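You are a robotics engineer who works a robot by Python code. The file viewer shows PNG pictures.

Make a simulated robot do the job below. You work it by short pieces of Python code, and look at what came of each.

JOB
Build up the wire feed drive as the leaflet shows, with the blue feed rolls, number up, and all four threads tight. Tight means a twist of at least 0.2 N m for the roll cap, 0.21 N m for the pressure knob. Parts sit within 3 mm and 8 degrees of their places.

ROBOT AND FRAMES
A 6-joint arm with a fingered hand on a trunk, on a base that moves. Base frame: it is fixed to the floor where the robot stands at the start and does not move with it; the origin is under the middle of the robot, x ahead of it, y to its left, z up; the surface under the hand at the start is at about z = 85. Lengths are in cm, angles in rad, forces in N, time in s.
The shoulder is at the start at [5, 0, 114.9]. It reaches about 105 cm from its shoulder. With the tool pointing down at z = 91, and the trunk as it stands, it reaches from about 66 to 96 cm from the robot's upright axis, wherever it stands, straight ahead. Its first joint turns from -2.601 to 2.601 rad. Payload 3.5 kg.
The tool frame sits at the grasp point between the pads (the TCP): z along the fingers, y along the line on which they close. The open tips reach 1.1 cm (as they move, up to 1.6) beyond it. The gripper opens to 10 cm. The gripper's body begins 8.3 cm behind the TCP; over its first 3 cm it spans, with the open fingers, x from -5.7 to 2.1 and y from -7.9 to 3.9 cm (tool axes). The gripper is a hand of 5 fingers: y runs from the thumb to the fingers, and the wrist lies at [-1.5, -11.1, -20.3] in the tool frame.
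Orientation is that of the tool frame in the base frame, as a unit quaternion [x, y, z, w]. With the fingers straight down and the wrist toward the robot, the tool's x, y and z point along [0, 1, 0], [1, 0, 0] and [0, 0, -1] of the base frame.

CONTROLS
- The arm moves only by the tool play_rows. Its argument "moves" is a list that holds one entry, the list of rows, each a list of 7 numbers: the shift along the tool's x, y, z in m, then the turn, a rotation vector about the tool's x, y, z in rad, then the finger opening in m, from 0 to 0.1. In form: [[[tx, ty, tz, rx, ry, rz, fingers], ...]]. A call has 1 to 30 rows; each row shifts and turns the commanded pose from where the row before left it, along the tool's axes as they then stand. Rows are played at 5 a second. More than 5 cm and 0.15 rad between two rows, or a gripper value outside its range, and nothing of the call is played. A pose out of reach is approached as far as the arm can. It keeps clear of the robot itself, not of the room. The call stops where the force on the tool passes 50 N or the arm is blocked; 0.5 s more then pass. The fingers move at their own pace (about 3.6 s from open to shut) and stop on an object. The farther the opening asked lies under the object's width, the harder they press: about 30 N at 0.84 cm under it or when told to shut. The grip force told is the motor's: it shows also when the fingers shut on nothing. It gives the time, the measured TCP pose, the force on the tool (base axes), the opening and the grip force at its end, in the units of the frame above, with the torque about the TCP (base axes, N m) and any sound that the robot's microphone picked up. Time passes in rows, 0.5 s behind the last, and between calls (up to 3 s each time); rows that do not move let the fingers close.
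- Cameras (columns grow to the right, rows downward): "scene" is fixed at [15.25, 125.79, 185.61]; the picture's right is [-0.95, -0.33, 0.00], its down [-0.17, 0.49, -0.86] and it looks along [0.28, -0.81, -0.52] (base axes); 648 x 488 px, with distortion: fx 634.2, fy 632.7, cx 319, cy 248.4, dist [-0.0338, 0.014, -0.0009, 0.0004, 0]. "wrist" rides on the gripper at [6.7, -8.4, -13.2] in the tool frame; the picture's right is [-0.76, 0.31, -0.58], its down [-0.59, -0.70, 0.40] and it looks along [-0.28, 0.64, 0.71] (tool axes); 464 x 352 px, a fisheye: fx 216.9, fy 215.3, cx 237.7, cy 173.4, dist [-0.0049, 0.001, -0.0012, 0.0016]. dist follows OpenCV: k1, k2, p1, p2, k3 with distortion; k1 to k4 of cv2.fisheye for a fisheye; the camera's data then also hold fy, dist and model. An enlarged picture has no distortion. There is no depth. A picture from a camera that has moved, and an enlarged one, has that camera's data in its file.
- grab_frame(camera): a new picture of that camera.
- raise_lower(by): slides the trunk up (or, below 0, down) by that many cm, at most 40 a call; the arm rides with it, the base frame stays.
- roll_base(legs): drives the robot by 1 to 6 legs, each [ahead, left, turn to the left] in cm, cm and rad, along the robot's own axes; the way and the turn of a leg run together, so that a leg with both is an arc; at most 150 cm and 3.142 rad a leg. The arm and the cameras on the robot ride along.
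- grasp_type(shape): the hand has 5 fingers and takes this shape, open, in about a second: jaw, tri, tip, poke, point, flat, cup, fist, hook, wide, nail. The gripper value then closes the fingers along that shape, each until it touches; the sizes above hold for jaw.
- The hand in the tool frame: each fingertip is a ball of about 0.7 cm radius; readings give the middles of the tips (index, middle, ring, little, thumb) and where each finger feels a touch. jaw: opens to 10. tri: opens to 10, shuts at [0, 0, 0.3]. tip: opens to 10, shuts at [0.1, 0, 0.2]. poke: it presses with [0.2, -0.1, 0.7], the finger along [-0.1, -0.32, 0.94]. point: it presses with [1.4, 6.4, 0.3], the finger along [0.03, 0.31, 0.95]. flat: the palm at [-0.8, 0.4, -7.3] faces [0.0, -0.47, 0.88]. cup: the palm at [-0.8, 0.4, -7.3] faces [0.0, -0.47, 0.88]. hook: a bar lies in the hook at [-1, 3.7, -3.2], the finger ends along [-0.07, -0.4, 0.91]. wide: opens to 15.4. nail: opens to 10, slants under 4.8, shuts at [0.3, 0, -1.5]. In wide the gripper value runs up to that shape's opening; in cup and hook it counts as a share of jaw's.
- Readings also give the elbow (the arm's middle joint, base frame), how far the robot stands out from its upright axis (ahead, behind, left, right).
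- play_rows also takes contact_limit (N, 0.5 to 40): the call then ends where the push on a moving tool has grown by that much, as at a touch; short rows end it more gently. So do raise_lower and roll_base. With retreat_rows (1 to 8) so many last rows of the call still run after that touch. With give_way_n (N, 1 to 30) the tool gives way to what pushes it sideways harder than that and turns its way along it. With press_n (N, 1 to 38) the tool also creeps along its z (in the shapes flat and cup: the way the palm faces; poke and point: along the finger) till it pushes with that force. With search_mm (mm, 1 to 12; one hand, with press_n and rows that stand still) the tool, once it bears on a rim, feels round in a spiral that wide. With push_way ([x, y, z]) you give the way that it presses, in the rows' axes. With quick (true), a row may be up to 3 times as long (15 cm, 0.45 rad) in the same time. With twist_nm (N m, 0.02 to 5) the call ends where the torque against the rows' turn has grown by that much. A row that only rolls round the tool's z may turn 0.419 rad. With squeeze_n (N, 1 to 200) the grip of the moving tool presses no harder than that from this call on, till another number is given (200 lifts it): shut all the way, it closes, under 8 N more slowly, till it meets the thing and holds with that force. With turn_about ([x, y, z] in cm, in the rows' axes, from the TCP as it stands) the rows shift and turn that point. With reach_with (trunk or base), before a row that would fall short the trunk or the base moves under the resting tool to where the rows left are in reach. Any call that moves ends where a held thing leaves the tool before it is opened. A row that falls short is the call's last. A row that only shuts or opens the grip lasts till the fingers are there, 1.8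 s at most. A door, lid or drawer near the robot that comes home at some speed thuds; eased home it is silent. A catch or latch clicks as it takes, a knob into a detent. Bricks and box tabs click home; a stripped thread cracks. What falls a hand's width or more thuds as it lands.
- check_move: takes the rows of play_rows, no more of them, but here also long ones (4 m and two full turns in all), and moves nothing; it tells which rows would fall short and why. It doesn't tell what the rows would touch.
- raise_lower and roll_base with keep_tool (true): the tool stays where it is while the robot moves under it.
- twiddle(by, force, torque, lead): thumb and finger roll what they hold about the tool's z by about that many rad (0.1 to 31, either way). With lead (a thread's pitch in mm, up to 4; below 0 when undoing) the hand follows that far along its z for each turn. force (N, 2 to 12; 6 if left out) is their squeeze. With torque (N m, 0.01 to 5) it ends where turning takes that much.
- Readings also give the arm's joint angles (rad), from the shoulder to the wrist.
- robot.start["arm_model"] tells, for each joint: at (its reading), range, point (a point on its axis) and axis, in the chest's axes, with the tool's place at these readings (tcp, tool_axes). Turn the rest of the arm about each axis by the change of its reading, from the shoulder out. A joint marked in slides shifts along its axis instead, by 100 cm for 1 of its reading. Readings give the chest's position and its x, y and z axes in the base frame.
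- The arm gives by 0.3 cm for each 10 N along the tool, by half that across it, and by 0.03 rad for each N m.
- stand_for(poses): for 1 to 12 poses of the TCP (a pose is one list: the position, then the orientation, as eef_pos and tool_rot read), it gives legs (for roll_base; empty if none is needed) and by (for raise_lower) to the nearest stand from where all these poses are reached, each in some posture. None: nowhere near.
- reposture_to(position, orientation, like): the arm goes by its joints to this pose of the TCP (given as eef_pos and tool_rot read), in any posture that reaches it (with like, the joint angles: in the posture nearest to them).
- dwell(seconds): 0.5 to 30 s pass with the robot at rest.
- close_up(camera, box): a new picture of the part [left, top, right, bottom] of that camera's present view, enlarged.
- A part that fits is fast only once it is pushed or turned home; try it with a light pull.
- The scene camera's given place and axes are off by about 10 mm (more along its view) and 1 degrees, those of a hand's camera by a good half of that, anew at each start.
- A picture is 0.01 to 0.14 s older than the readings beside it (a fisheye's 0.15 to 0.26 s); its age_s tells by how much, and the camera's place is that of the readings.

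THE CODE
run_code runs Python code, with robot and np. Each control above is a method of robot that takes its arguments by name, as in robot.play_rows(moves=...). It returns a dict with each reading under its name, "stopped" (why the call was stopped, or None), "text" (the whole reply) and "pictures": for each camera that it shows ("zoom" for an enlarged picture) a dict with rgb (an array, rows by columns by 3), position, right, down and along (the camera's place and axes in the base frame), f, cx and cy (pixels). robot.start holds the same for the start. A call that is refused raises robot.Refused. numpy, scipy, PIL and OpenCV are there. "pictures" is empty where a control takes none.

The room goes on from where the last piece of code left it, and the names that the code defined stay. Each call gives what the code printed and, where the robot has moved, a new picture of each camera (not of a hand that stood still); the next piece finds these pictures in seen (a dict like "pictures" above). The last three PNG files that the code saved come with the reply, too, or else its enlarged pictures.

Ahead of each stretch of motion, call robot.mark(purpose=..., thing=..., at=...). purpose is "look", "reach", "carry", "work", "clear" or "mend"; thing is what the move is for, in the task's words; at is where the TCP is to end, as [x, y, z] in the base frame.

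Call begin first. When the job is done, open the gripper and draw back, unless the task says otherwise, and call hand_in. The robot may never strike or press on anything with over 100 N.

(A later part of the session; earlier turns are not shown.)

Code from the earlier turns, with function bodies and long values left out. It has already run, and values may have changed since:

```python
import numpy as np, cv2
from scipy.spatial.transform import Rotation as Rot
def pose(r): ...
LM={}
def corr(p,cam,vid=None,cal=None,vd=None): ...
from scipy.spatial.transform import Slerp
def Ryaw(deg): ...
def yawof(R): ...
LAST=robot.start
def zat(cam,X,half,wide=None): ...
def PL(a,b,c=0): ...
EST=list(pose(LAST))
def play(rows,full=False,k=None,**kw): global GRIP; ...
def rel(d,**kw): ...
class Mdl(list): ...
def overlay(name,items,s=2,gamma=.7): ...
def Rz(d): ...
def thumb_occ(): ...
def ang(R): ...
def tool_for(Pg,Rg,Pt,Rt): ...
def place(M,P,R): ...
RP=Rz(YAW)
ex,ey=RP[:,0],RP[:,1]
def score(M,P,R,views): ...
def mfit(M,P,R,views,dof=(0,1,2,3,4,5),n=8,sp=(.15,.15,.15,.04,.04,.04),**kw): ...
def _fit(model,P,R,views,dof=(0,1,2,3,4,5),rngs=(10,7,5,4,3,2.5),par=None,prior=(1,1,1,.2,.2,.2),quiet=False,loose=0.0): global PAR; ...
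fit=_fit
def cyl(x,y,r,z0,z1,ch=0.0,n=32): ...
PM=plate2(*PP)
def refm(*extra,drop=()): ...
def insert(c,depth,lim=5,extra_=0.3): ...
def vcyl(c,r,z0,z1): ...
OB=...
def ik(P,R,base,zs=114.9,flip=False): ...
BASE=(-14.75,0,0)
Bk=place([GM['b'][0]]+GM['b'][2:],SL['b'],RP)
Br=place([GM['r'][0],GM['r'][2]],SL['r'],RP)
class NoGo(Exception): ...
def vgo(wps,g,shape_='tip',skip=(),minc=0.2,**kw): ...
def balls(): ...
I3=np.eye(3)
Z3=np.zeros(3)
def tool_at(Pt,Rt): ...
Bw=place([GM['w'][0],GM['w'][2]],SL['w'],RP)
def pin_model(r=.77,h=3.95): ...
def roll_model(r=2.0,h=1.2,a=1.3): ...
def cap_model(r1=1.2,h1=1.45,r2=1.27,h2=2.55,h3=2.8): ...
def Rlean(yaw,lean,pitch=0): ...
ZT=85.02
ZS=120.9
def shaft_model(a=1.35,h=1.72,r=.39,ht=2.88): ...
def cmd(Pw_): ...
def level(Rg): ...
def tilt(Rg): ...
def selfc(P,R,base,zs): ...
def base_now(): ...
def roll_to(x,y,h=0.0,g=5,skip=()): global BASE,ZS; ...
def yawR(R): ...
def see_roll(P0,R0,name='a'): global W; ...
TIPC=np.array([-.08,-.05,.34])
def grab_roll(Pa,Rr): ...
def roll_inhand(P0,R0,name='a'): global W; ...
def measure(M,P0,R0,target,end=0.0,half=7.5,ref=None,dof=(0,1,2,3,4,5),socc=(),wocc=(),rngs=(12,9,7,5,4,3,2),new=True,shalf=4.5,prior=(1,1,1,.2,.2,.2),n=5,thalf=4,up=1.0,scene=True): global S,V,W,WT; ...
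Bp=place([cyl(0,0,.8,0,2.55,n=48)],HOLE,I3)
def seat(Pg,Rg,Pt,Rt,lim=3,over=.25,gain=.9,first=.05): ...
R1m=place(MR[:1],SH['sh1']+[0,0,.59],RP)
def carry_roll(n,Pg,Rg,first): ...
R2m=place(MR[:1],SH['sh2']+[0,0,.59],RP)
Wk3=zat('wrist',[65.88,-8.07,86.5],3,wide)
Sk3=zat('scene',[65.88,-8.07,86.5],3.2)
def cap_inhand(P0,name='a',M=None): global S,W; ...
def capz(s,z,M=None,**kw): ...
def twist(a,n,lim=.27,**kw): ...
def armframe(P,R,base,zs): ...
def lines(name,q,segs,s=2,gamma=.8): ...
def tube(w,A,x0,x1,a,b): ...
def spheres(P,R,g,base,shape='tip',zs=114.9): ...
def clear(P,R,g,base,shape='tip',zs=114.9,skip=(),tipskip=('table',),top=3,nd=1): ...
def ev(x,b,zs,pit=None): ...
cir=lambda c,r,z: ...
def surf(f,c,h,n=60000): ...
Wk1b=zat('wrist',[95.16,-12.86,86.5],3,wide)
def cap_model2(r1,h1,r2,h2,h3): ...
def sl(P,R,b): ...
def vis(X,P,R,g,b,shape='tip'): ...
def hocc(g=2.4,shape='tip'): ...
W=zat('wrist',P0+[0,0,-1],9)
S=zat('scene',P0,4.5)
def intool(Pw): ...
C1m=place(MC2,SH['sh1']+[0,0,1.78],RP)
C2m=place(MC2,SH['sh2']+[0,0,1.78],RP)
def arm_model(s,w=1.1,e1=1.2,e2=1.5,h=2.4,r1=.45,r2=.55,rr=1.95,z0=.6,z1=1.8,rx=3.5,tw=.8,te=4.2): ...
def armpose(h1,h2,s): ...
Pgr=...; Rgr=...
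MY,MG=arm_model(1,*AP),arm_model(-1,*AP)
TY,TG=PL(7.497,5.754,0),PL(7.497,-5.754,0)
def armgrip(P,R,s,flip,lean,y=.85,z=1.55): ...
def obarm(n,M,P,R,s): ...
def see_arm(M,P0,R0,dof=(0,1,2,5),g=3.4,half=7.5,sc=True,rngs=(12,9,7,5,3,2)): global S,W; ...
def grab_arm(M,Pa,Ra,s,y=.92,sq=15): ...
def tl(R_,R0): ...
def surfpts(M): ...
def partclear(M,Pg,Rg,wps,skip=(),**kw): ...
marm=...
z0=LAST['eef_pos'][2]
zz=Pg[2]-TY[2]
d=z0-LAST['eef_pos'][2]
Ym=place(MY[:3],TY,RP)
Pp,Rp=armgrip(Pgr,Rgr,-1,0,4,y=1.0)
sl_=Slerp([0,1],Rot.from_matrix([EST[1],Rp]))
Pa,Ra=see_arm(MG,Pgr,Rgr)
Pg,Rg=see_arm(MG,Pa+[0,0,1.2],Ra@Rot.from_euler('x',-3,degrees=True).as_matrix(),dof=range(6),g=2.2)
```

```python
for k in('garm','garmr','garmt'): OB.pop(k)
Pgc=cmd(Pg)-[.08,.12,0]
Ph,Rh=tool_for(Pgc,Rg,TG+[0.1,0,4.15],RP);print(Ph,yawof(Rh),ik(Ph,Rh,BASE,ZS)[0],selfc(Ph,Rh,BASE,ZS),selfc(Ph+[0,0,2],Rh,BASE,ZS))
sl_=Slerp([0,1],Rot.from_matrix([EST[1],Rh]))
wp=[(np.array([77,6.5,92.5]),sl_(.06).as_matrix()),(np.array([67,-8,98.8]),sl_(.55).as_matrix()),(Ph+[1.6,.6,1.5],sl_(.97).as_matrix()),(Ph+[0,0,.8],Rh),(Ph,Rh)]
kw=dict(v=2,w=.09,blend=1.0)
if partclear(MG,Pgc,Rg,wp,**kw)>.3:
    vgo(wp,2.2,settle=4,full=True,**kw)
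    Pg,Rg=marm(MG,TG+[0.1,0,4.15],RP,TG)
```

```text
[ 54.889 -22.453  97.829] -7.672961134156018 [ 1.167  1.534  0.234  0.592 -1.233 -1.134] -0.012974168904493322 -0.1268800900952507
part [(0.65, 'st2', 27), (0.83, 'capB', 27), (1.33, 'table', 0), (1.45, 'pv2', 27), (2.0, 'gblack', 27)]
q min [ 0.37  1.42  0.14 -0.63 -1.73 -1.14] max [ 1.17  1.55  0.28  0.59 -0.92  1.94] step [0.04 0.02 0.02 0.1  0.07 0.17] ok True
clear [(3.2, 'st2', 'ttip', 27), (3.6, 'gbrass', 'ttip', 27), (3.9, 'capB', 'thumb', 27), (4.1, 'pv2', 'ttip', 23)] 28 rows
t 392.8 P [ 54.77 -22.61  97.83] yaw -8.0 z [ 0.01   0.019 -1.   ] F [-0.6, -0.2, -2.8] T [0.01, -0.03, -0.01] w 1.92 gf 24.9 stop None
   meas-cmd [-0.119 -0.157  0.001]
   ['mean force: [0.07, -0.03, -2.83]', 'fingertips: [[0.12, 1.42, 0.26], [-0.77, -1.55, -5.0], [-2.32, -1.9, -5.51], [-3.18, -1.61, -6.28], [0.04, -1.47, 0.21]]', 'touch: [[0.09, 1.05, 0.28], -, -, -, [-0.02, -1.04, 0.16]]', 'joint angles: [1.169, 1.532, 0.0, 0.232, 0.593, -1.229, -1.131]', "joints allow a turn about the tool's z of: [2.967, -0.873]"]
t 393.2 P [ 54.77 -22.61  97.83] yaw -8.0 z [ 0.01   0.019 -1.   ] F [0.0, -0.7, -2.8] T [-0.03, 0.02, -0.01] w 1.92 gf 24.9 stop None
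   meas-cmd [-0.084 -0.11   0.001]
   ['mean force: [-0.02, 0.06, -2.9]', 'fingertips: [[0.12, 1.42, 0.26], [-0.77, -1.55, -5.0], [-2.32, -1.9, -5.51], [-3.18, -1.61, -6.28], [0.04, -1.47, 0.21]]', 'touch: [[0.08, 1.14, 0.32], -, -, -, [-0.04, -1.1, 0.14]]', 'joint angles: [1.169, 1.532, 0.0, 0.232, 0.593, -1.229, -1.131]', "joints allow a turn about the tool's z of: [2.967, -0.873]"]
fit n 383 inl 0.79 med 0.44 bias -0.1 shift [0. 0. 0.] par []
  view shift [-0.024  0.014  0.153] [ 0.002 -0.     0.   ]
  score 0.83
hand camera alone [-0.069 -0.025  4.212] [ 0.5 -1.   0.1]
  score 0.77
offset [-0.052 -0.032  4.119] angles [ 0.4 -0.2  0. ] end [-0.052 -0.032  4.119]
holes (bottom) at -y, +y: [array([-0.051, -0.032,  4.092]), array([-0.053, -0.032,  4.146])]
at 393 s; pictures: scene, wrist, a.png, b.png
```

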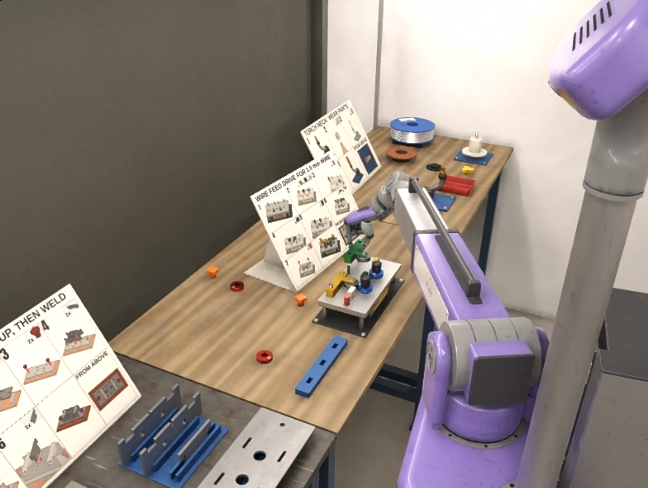

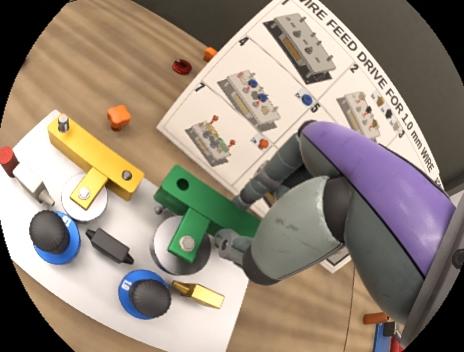

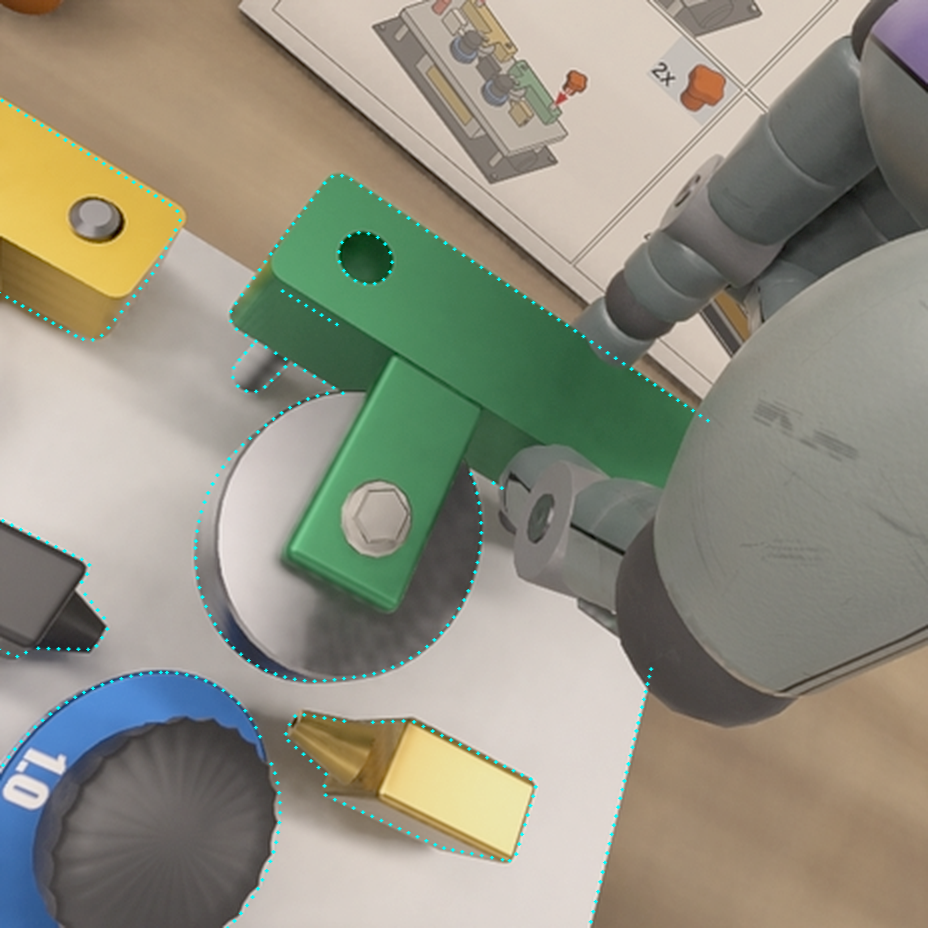

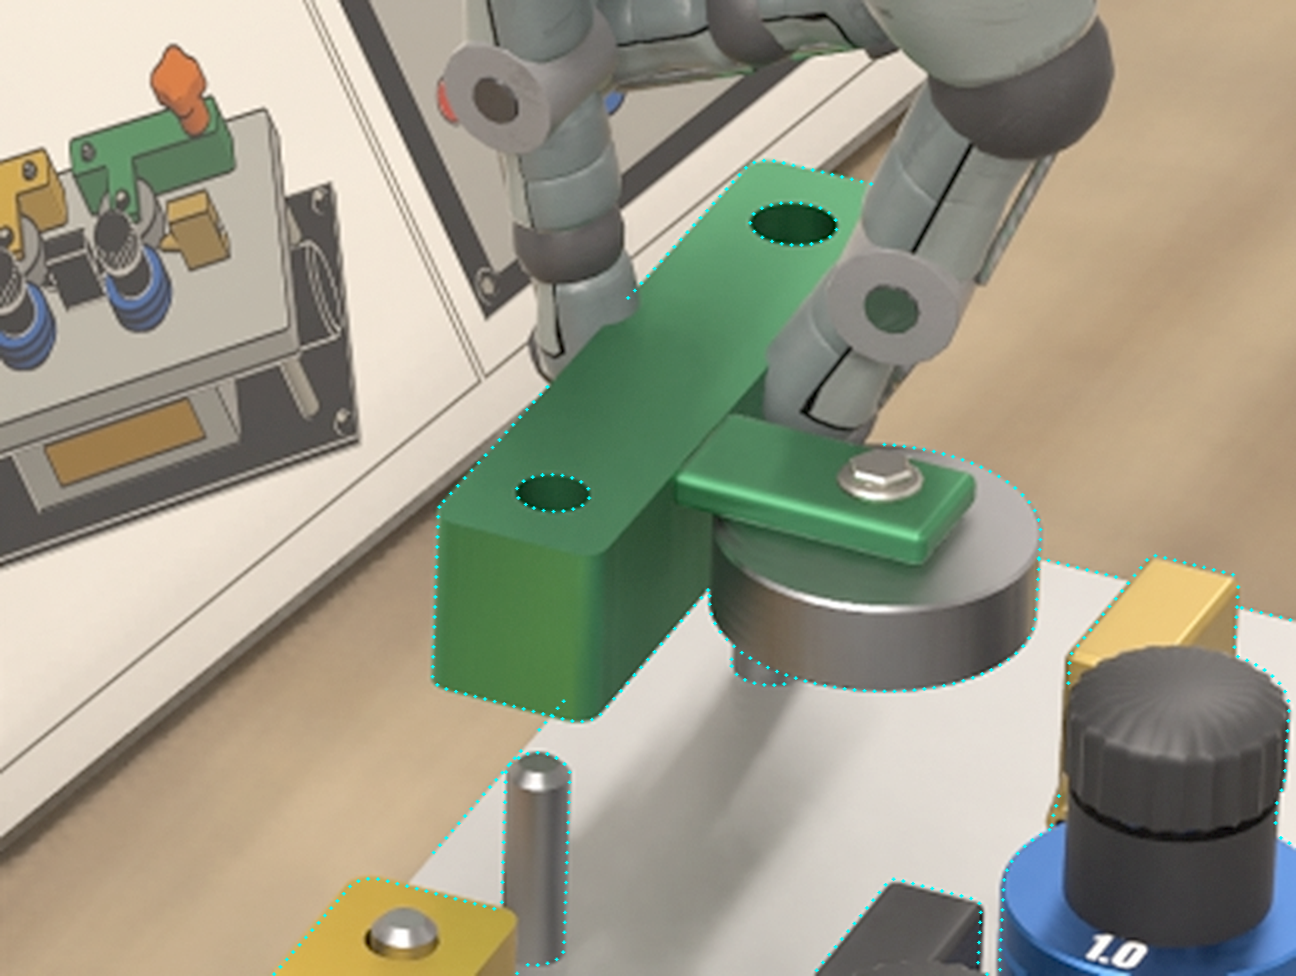

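```python
zz=Pg[2]-TG[2];d=seat(Pg,Rg,TG,RP,lim=4,first=.05)
Pg,Rg=marm(MG,TG+[0,0,max(0,zz-d)],RP,TG)
```

```text
t 396.9 P [ 54.94 -22.33  95.52] yaw -7.7 z [ 0.007  0.004 -1.   ] F [0.3, 0.0, -1.8] T [-0.02, 0.01, 0.0] w 1.93 gf 25.3 stop stopped in row 16: the force on the tool changed by as much as was asked; the commanded pose now lies on the row's line, as far along as the tool got
   meas-cmd [0.036 0.145 2.055]
   ['fingertips: [[0.12, 1.42, 0.26], [-0.77, -1.55, -5.0], [-2.32, -1.9, -5.51], [-3.18, -1.61, -6.28], [0.0, -1.55, 0.14]]', 'touch: [[0.06, 1.06, 0.3], -, -, -, [0.01, -1.08, 0.19]]', 'joint angles: [1.164, 1.501, 0.0, 0.23, 0.593, -1.192, -1.155]', "joints allow a turn about the tool's z of: [2.967, -0.873]", "stopped in row 16: the force on the tool changed by as much as was asked; the commanded pose now lies on the row's line, as far along as the tool got"]
went 2.31 of 4.12
fit n 410 inl 0.74 med 0.46 bias -0.04 shift [0. 0. 0.] par []
  view shift [ 0.081 -0.061  0.101] [ 0.001 -0.001 -0.   ]
  score 0.87
hand camera alone [0.031 0.069 1.98 ] [-0.3 -0.9  0. ]
  score 0.78
offset [0.041 0.051 1.874] angles [-0.5 -0.4 -0. ] end [0.041 0.051 1.874]
holes (bottom) at -y, +y: [array([0.041, 0.052, 1.909]), array([0.041, 0.051, 1.839])]
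at 397 s; pictures: scene, wrist, a.png, b.png
```

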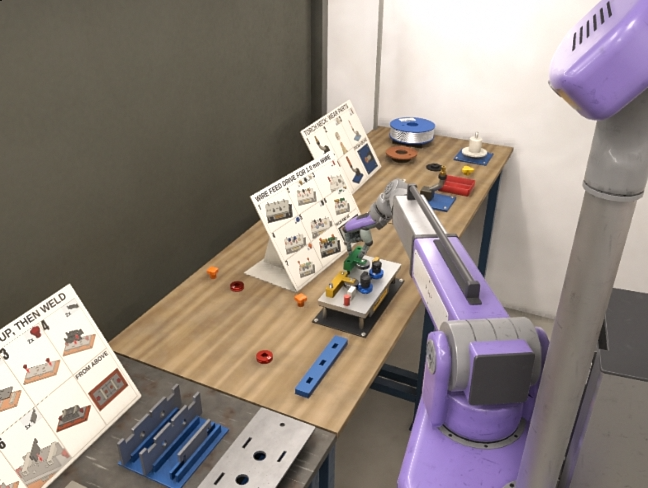

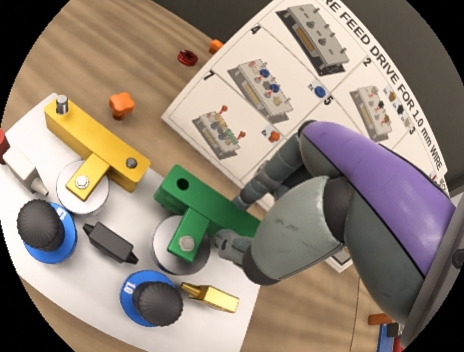

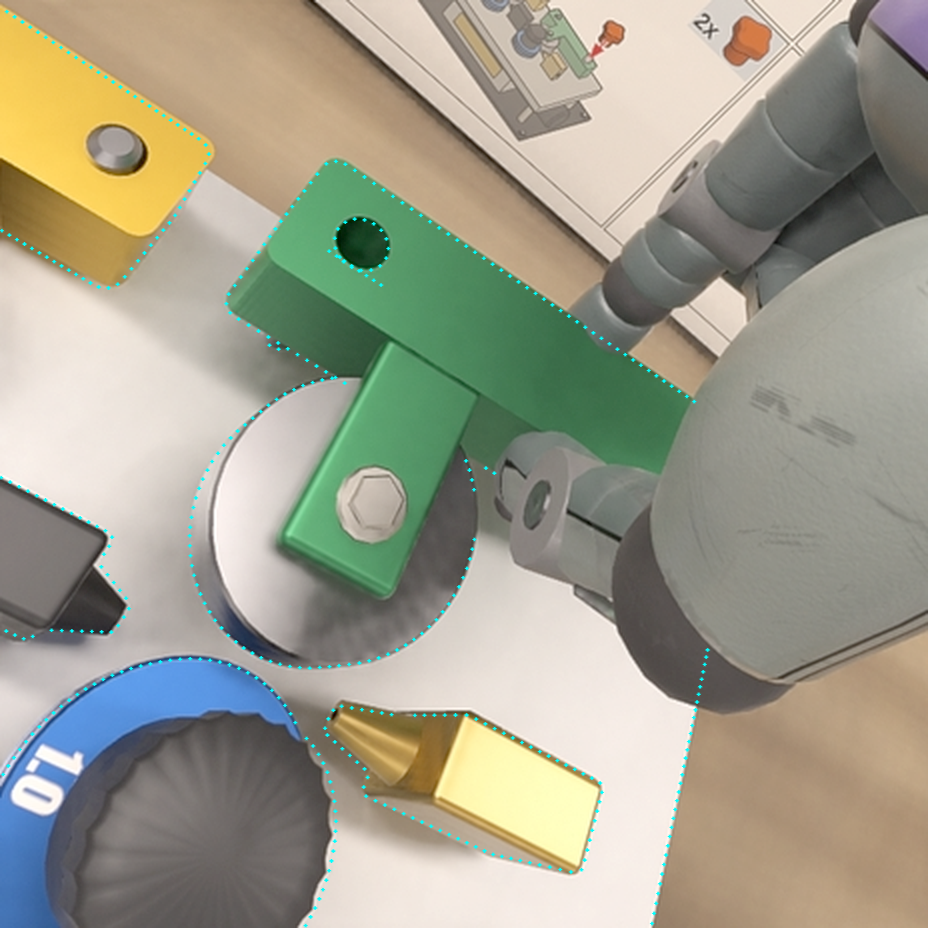

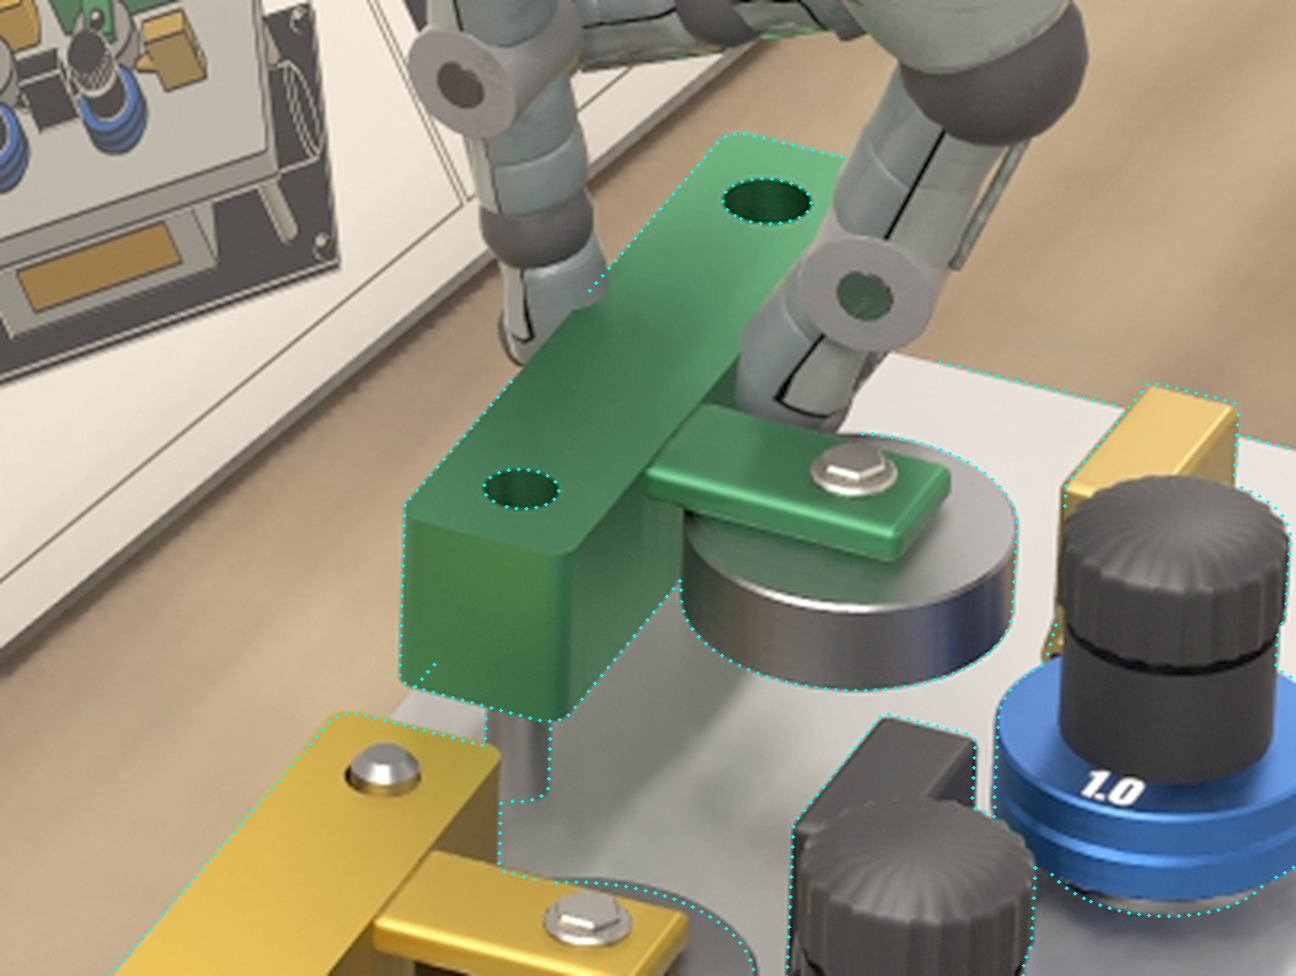

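```python
z0=LAST['eef_pos'][2];zz=Pg[2]-TG[2]
insert(-.04*ex-.11*ey,zz,lim=5,extra_=.2);d=z0-LAST['eef_pos'][2];print(d)
Pg,Rg=marm(MG,TG+[0,0,max(0,zz-d)],RP,TG)
```

```text
t 399.6 P [ 54.77 -22.54  93.51] yaw -7.7 z [ 0.007  0.004 -1.   ] F [-0.4, -0.2, 0.0] T [-0.02, 0.05, -0.06] w 1.93 gf 25.2 stop None
   meas-cmd [-0.122 -0.116  0.064]
   ['fingertips: [[0.12, 1.42, 0.26], [-0.77, -1.55, -5.0], [-2.32, -1.9, -5.51], [-3.18, -1.61, -6.28], [0.0, -1.51, 0.21]]', 'touch: [[0.04, 1.06, 0.36], -, -, -, [0.1, -1.14, 0.19]]', 'joint angles: [1.164, 1.475, 0.0, 0.234, 0.6, -1.171, -1.173]', "joints allow a turn about the tool's z of: [2.967, -0.873]"]
2.009999999999991
fit n 434 inl 0.77 med 0.3 bias -0.03 shift [0. 0. 0.] par []
  view shift [0.086 0.041 0.259] [0.001 0.    0.001]
  score 0.78
hand camera alone [ 0.005 -0.009  0.246] [-0.9 -0.3 -0.3]
  score 0.55
offset [ 0.034 -0.026 -0.025] angles [ 0.1  0.3 -0. ] end [ 0.034 -0.026 -0.025]
holes (bottom) at -y, +y: [array([ 0.033, -0.026, -0.031]), array([ 0.036, -0.026, -0.02 ])]
at 400 s; pictures: scene, wrist, a.png, b.png
```

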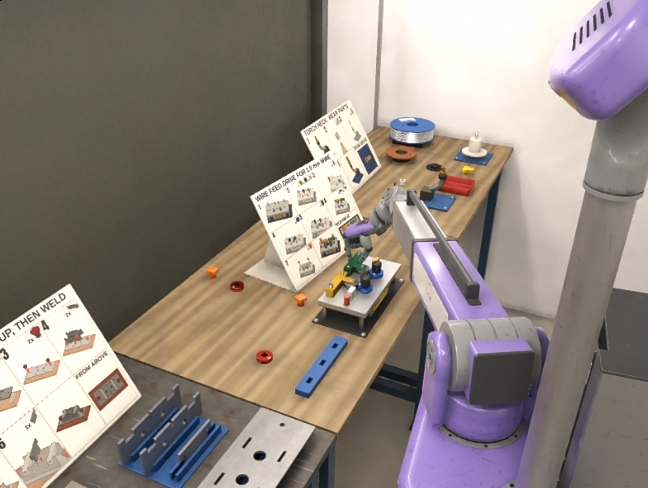

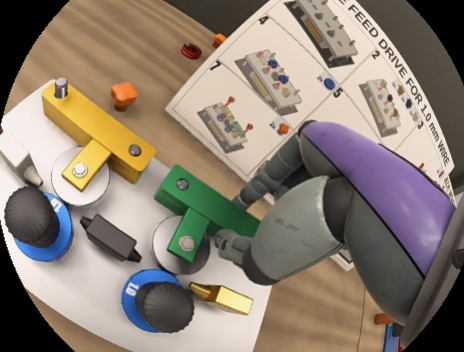

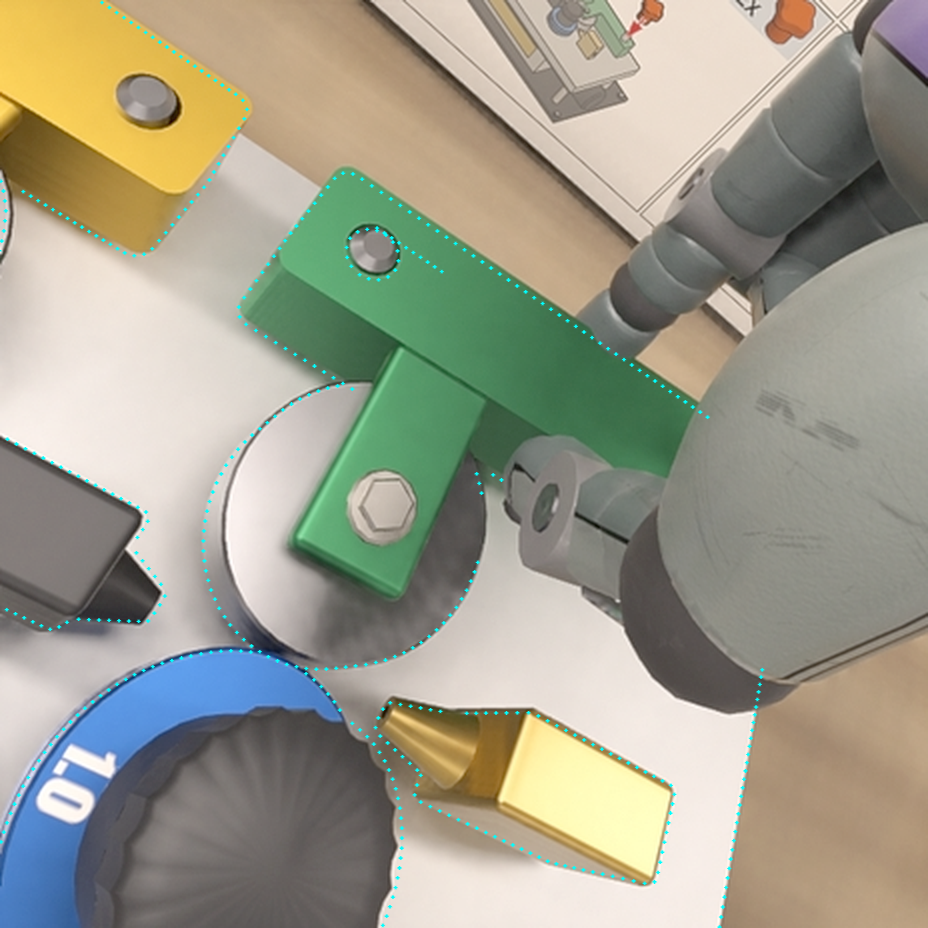

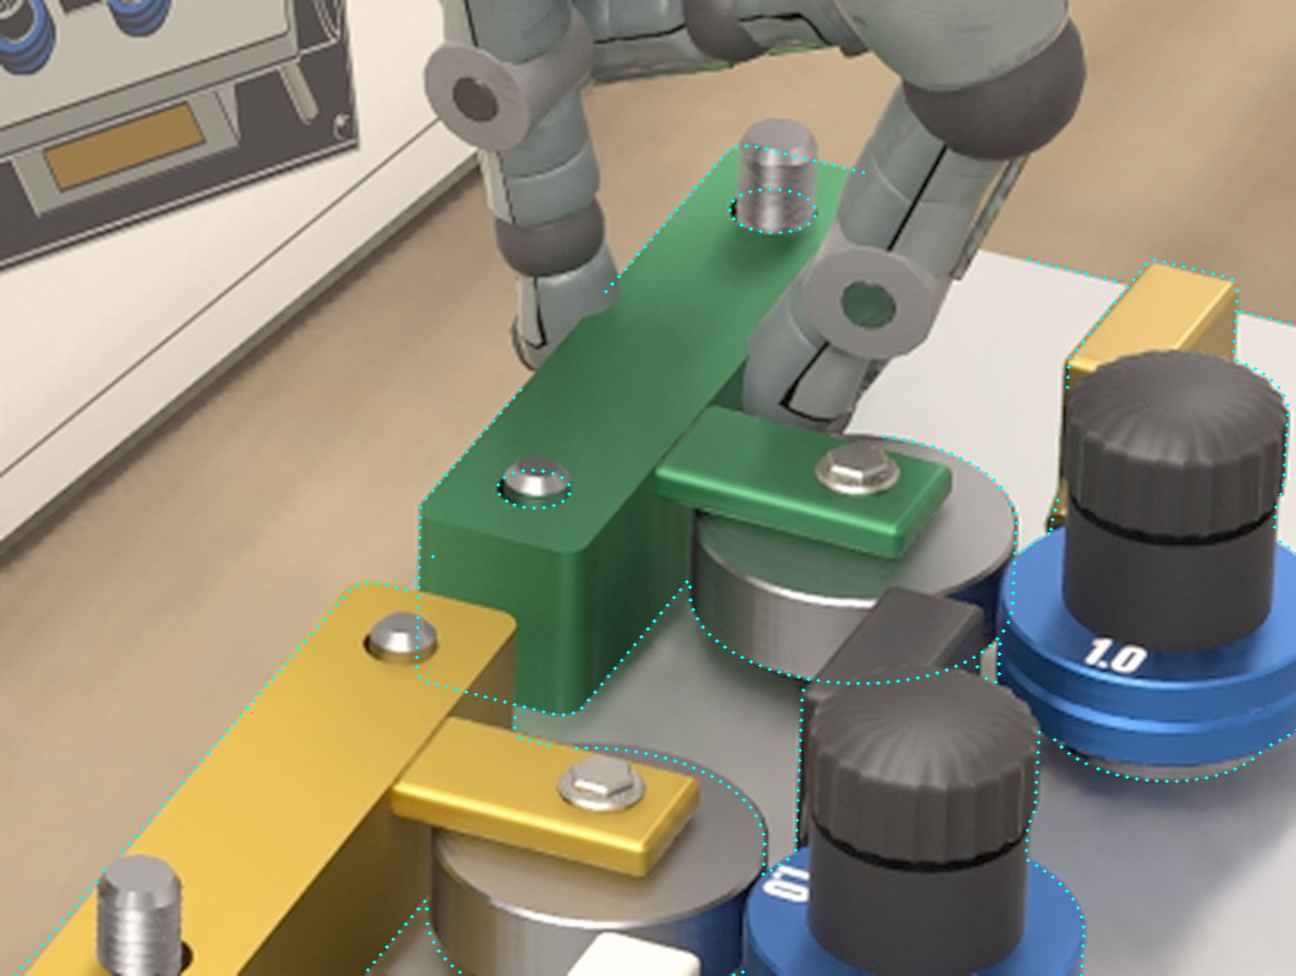

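```python
obarm('garm',MG,TG,RP,-1)
robot.mark(purpose='clear',thing='green pressure arm',at=[float(x) for x in EST[0]+[0,0,4]])
play([[0,0,0,0,0,0,.027]],full=True)
Sq=zat('scene',PL(5.5,0,1.5),7.5);q=corr(Sq,'scene')
Pyf,Ryf=mfit(MY,TY,RP,[(q,C1m+Bw+Bp)],prior=(.1,.1,.1,.02,.02,.02),sp=(.03,.03,.03,.005,.005,.005),n=3,rngs=(5,4,3,2));print(RP.T@(Pyf-TY),ang(Ryf))
Pgf,Rgf=mfit(MG,TG,RP,[(q,C1m+Bk+Ym+hocc(2.7))],prior=(.1,.1,.1,.02,.02,.02),sp=(.03,.03,.03,.005,.005,.005),n=3,rngs=(5,4,3,2));print(RP.T@(Pgf-TG),ang(Rgf))
Wk5=zat('wrist',[65.88,-8.07,86.5],3.2);Sk5=zat('scene',[65.88,-8.07,86.5],3.2);Sk1=zat('scene',[95.16,-12.86,86.5],3.2)
overlay('a.png',[(Wk3,[]),(Wk1b,[])],gamma=.8);overlay('b.png',[(Wk5,[]),(Sk5,[])],gamma=.8)
```

```text
t 400.7 P [ 54.75 -22.47  93.49] yaw -7.9 z [ 0.008  0.007 -1.   ] F [-1.0, -0.5, 0.3] T [0.03, 0.01, 0.01] w 2.91 gf 0.1 stop None
   meas-cmd [-0.105 -0.011  0.025]
   ['mean force: [0.12, 0.04, 0.79]', 'fingertips: [[0.12, 2.22, 0.4], [-0.88, -1.27, -3.58], [-2.31, -1.75, -4.42], [-3.24, -1.68, -5.28], [-0.02, -1.8, 0.13]]', 'touch: [-, -, -, -, [0.01, -0.98, 0.19]]', 'joint angles: [1.166, 1.473, 0.0, 0.234, 0.6, -1.171, -1.173]', "joints allow a turn about the tool's z of: [2.967, -0.873]"]
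  score 0.85
[-0.032 -0.018  0.006] [-0.   0.2  0.9]
  score 0.79
[ 0.034  0.008 -0.018] [0.  0.3 0. ]
at 401 s; pictures: scene, wrist, a.png
```

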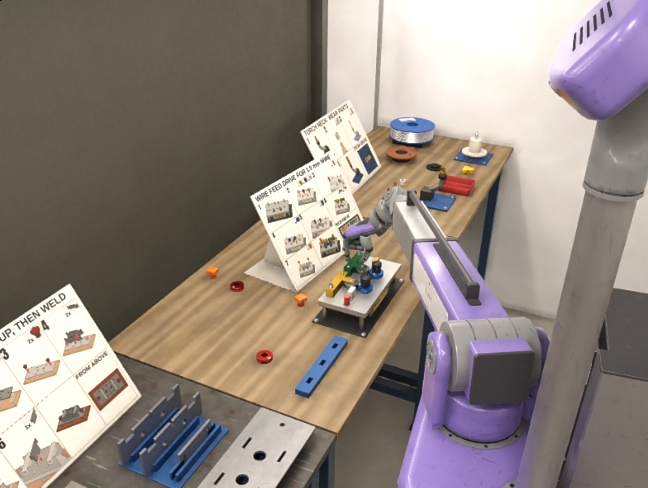

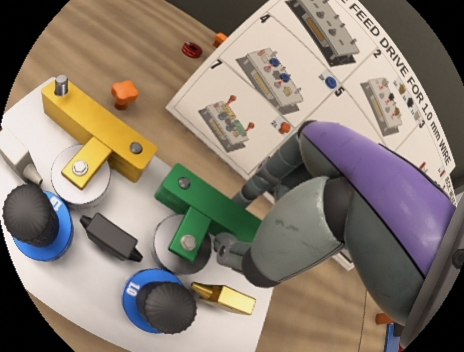

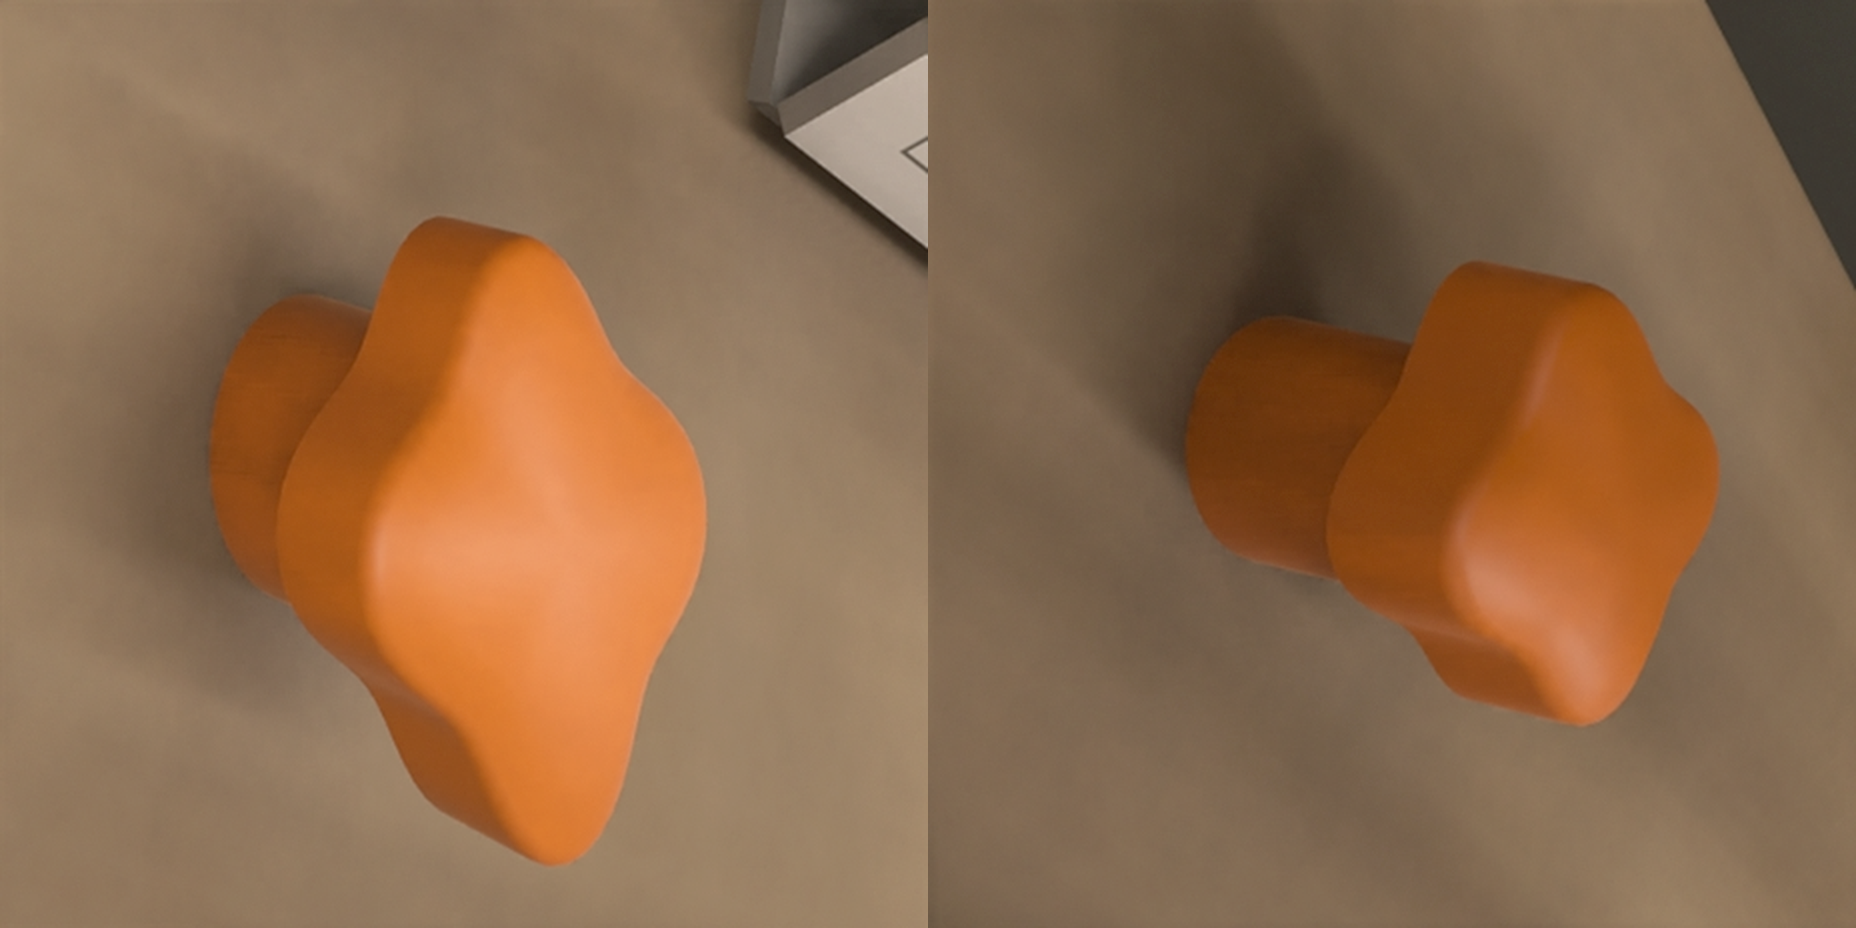

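```python
Ym=place(MY[:3],Pyf,Ryf);Gm=place(MG[:3],Pgf,Rgf)
def knob_model(rs_=.9,h1=1.9,h2=2.75,r0=1.6,a=.2,h3=3.0):
    rr=lambda t:r0+a*np.cos(4*t);L=[cyl(0,0,rs_,0,h1+.1,n=32)]
    for k in range(4):
        for t0,t1,n in((-28,28,11),(28,45,2),(45,62,2)):
            t=np.radians(np.linspace(t0,t1,n)+90*k);xy=np.c_[rr(t)*np.cos(t),rr(t)*np.sin(t)]
            L.append(np.vstack([np.c_[xy,np.full(n,h1)],np.c_[xy,np.full(n,h2)],np.c_[xy*.88,np.full(n,h2+(h3-h2)*.6)],[[0,0,h1],[0,0,h3]]]))
    return Mdl(L)
KP=np.array([.9,1.9,2.75,1.6,.2,3.0]);MK=knob_model(*KP)
def findknob(c,Sv,Wv):
    best=None
    for a in range(0,90,15):
        P_,R_=fit(MK,np.array([c[0],c[1],ZT]),Rz(a),[(corr(Wv,'wrist'),[]),(corr(Sv,'scene'),[])],dof=(0,1,5),rngs=(14,8,4),loose=.2,quiet=True,prior=(1,1,1,1,1,1));s=score(MK,P_,R_,[(corr(Sv,'scene'),[])])
        if best is None or s>best[0]: best=(s,P_,R_)
    return best
import time;t0=time.time()
_,Pk2,Rk2=findknob(LM['knob2t'],Sk3,Wk3);_,Pk1,Rk1=findknob(LM['knob1t'],Sk1,Wk1b)
Pk2,Rk2=fit(knob_model,Pk2,Rk2,[(corr(Wk3,'wrist'),[]),(corr(Sk3,'scene'),[])],dof=(0,1,5),par=KP,loose=.2,rngs=(8,5,3,2));K2=PAR.copy()
Pk1,Rk1=fit(knob_model,Pk1,Rk1,[(corr(Wk1b,'wrist'),[]),(corr(Sk1,'scene'),[])],dof=(0,1,5),par=KP,loose=.2,rngs=(8,5,3,2));K1=PAR.copy()
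KP=(K1+K2)/2;MK=knob_model(*KP);print(Pk2,yawR(Rk2),Pk1,yawR(Rk1),time.time()-t0)
overlay('a.png',[(corr(Sk3,'scene'),[(MK,Pk2,Rk2,[])])]);overlay('b.png',[(corr(Sk1,'scene'),[(MK,Pk1,Rk1,[])])])
print([m.mean(0).round(1) for m in PM])
```

```text
fit n 288 inl 0.97 med 0.25 bias 0.0 shift [-0.069  0.117  0.049] par [0.933 1.804 2.783 1.474 0.219 3.05 ]
fit n 268 inl 0.96 med 0.25 bias -0.0 shift [ 0.126  0.037 -0.03 ] par [0.944 1.796 2.768 1.476 0.216 3.012]
[65.898 -8.071 85.02 ] 13.943400549073539 [ 95.212 -12.859  85.02 ] 38.52015194245878 8.305388689041138
[array([2. , 8.5, 0. ]), array([2., 0., 0.]), array([ 2. , -8.5,  0. ]), array([ 2. , 11.7,  0. ]), array([-0. ,  4. ,  0.3]), array([-0. , -4. ,  0.3]), array([ 2.7, -0. ,  0. ]), array([7.5, 2. , 1.7]), array([ 7.5, -2. ,  1.7]), array([7.5, 9.5, 2.3]), array([ 7.5, -9.5,  2.3])]
at 401 s; pictures: a.png, b.png
```

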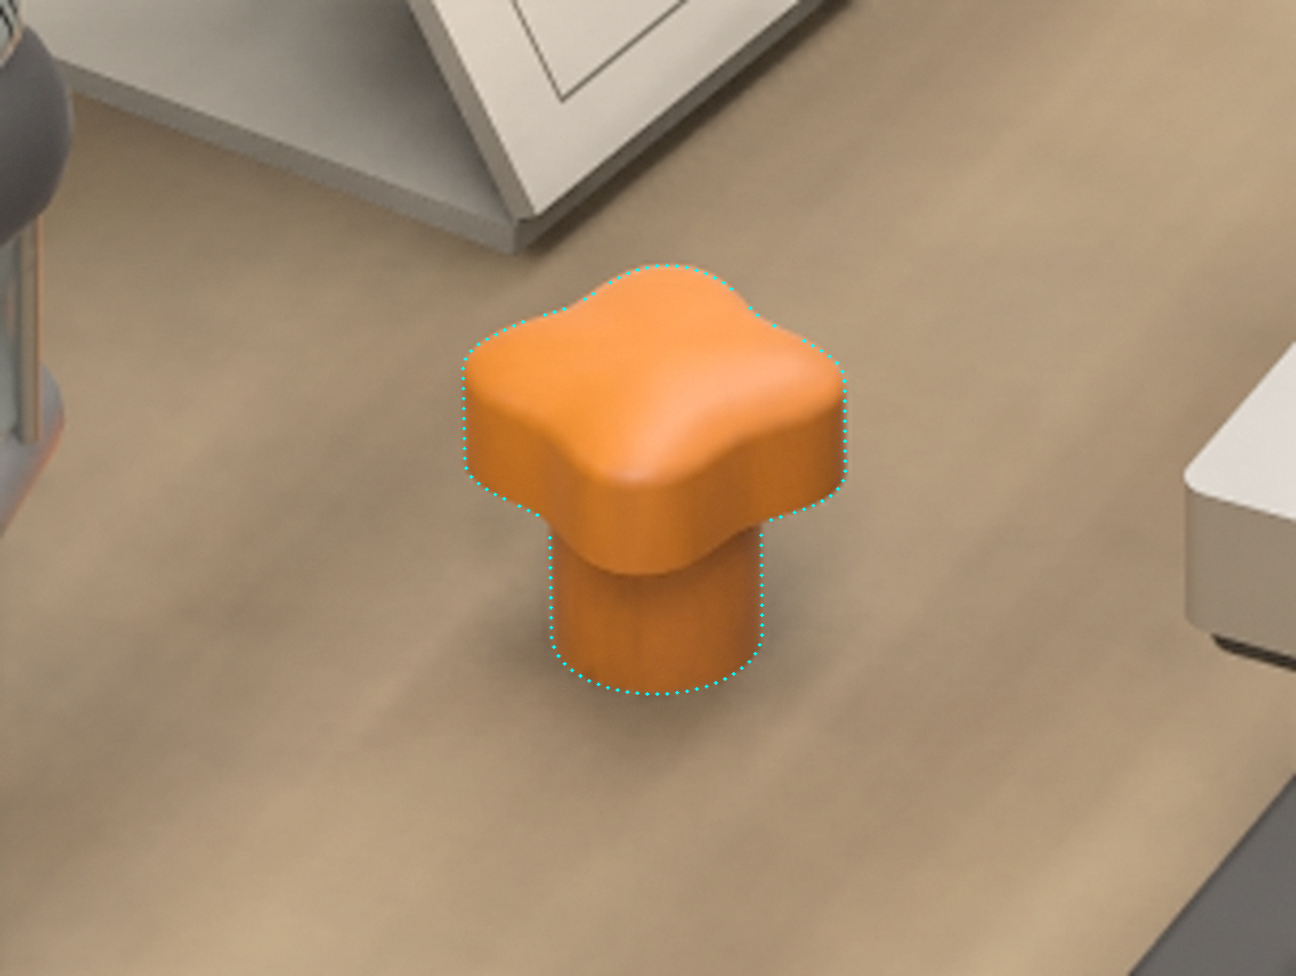

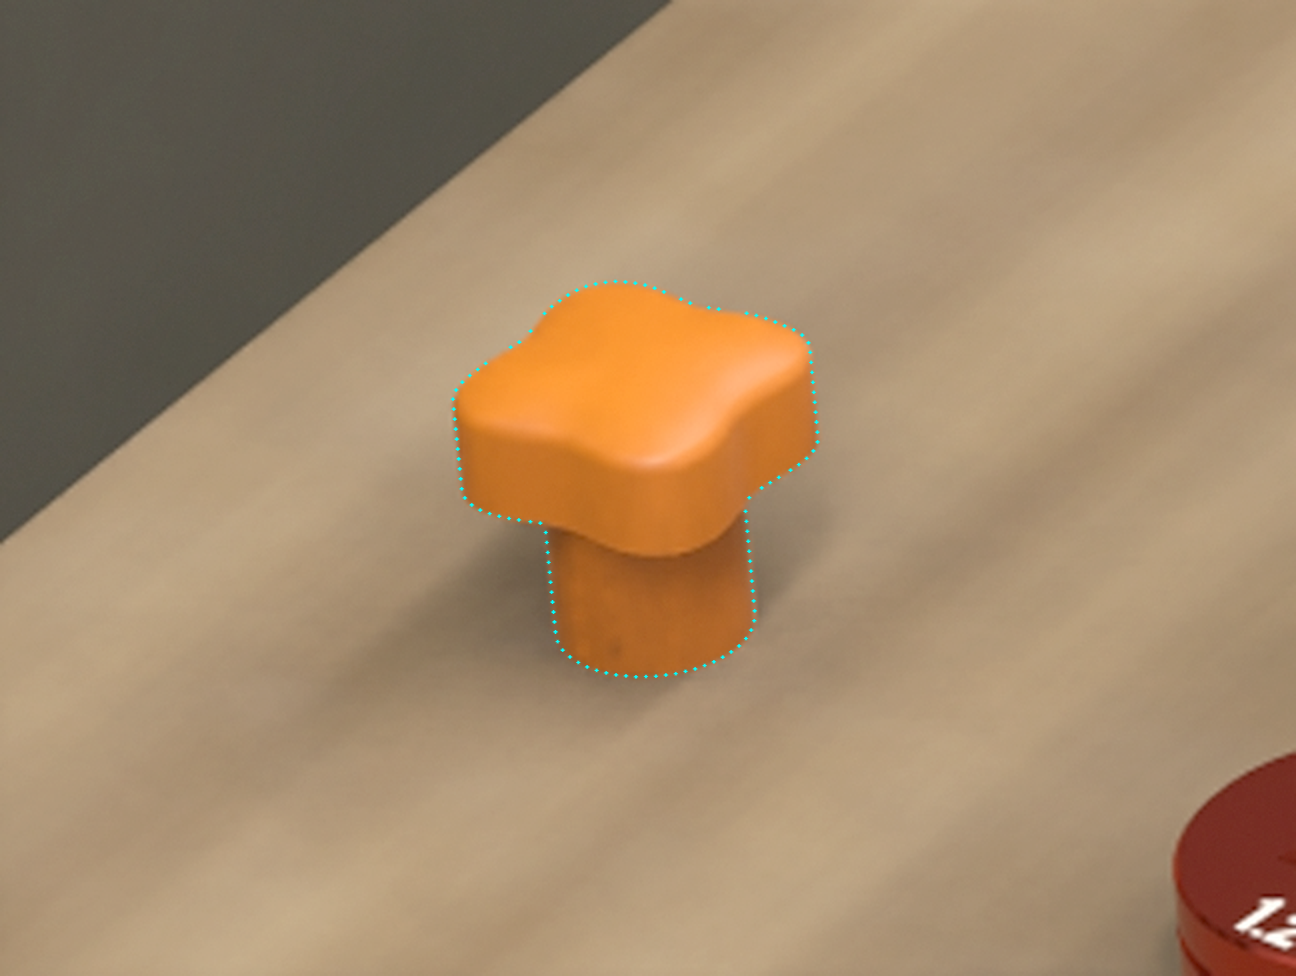

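```python
REF=refm(Bk,Br,Bw,Bp,R1m,R2m,C1m,C2m,Ym,Gm,drop=(0,1,2,3))
OB['knob2t']=vcyl(Pk2,1.7,ZT,ZT+3);OB['knob1t']=vcyl(Pk1,1.7,ZT,ZT+3)
Rk=Ryaw(yawR(Rk2)-45);Pp=Pk2+[0,0,2.3]-Rk@TIPC
print(clear(Pp,Rk,4.4,BASE,'tip',ZS,skip=('knob2t',),top=5),ik(Pp,Rk,BASE,ZS)[0])
robot.mark(purpose='reach',thing='pressure knob',at=[float(x) for x in Pp])
vgo([(EST[0]+[-.15,-.05,4.2],None),(np.array([63.5,-11,98]),Ryaw(-25)),(Pp+[0,0,6.5],Rk),(Pp+[0,0,2.2],Rk)],3.6,skip=('garm','garmr','knob2t'),v=2.2,grip=4.3,gfrac=.25,blend=1.2,settle=3,full=True)
def see_knob(P0,R0,dof=(0,1,2,5),g=4.3,rngs=(14,10,7,5,3,2)):
    global W,S
    W=zat('wrist',P0+[0,0,1.6],4);S=zat('scene',P0+[0,0,1.6],4);oc=hocc(g)+thumb_occ()
    P_,R_=mfit(MK,P0,R0,[(corr(W,'wrist'),oc)],dof=dof,prior=(.5,.5,.06,.05,.05,.2),sp=(.15,.15,.03,.02,.02,.03),n=4,rngs=rngs)
    Pm,Rm=pose(LAST);print('seen',P_-P0,'rot',tl(R_,R0),'in tool',Rm.T@(P_+2.3*R_[:,2]-Pm))
    overlay('a.png',[(corr(W,'wrist'),[(MK,P_,R_,oc),(balls(),Z3,I3,[])])]);overlay('b.png',[(corr(S,'scene'),[(MK,P_,R_,[]),(balls(),Z3,I3,[])])])
    return P_,R_
Pa,Ra=see_knob(Pk2,Rk2)
```

```text
[(1.7, 'plate', 'thumb'), (2.5, 'yarm', 'thumb'), (2.9, 'table', 'index'), (3.3, 'pbase', 'ttip'), (3.3, 'st1', 'flange')] [ 0.855  1.367  0.148  0.265 -0.762 -0.441]
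q min [ 0.85  1.4   0.14  0.25 -1.21 -1.17] max [ 1.17  1.53  0.23  0.6  -0.79 -0.42] step [0.04 0.03 0.01 0.05 0.05 0.09] ok True
clear [(0.9, 'garmt', 'ttip', 0), (0.9, 'gbrass', 'thumb', 0), (1.6, 'plate', 'ttip', 0), (2.3, 'capB', 'thumb', 1)] 15 rows
t 404.5 P [65.88 -8.19 90.05] yaw -31.1 z [ 0.004  0.005 -1.   ] F [-0.2, -0.5, 0.1] T [-0.01, -0.03, 0.04] w 3.61 gf 0.0 stop None
   meas-cmd [-0.102 -0.162  0.19 ]
   ['mean force: [-0.06, 0.2, 0.09]', 'fingertips: [[0.01, 2.81, 0.44], [-0.94, -1.22, -3.27], [-2.37, -1.67, -4.1], [-3.22, -1.57, -4.89], [-0.05, -2.87, 0.33]]', 'joint angles: [0.859, 1.403, 0.0, 0.145, 0.265, -0.801, -0.435]', "joints allow a turn about the tool's z of: [2.793, -2.094]"]
  score 0.92
seen [0.023 0.046 0.086] rot [0.   0.   0.38] in tool [ 0.146 -0.053  2.645]
at 406 s; pictures: scene, wrist, a.png, b.png
```

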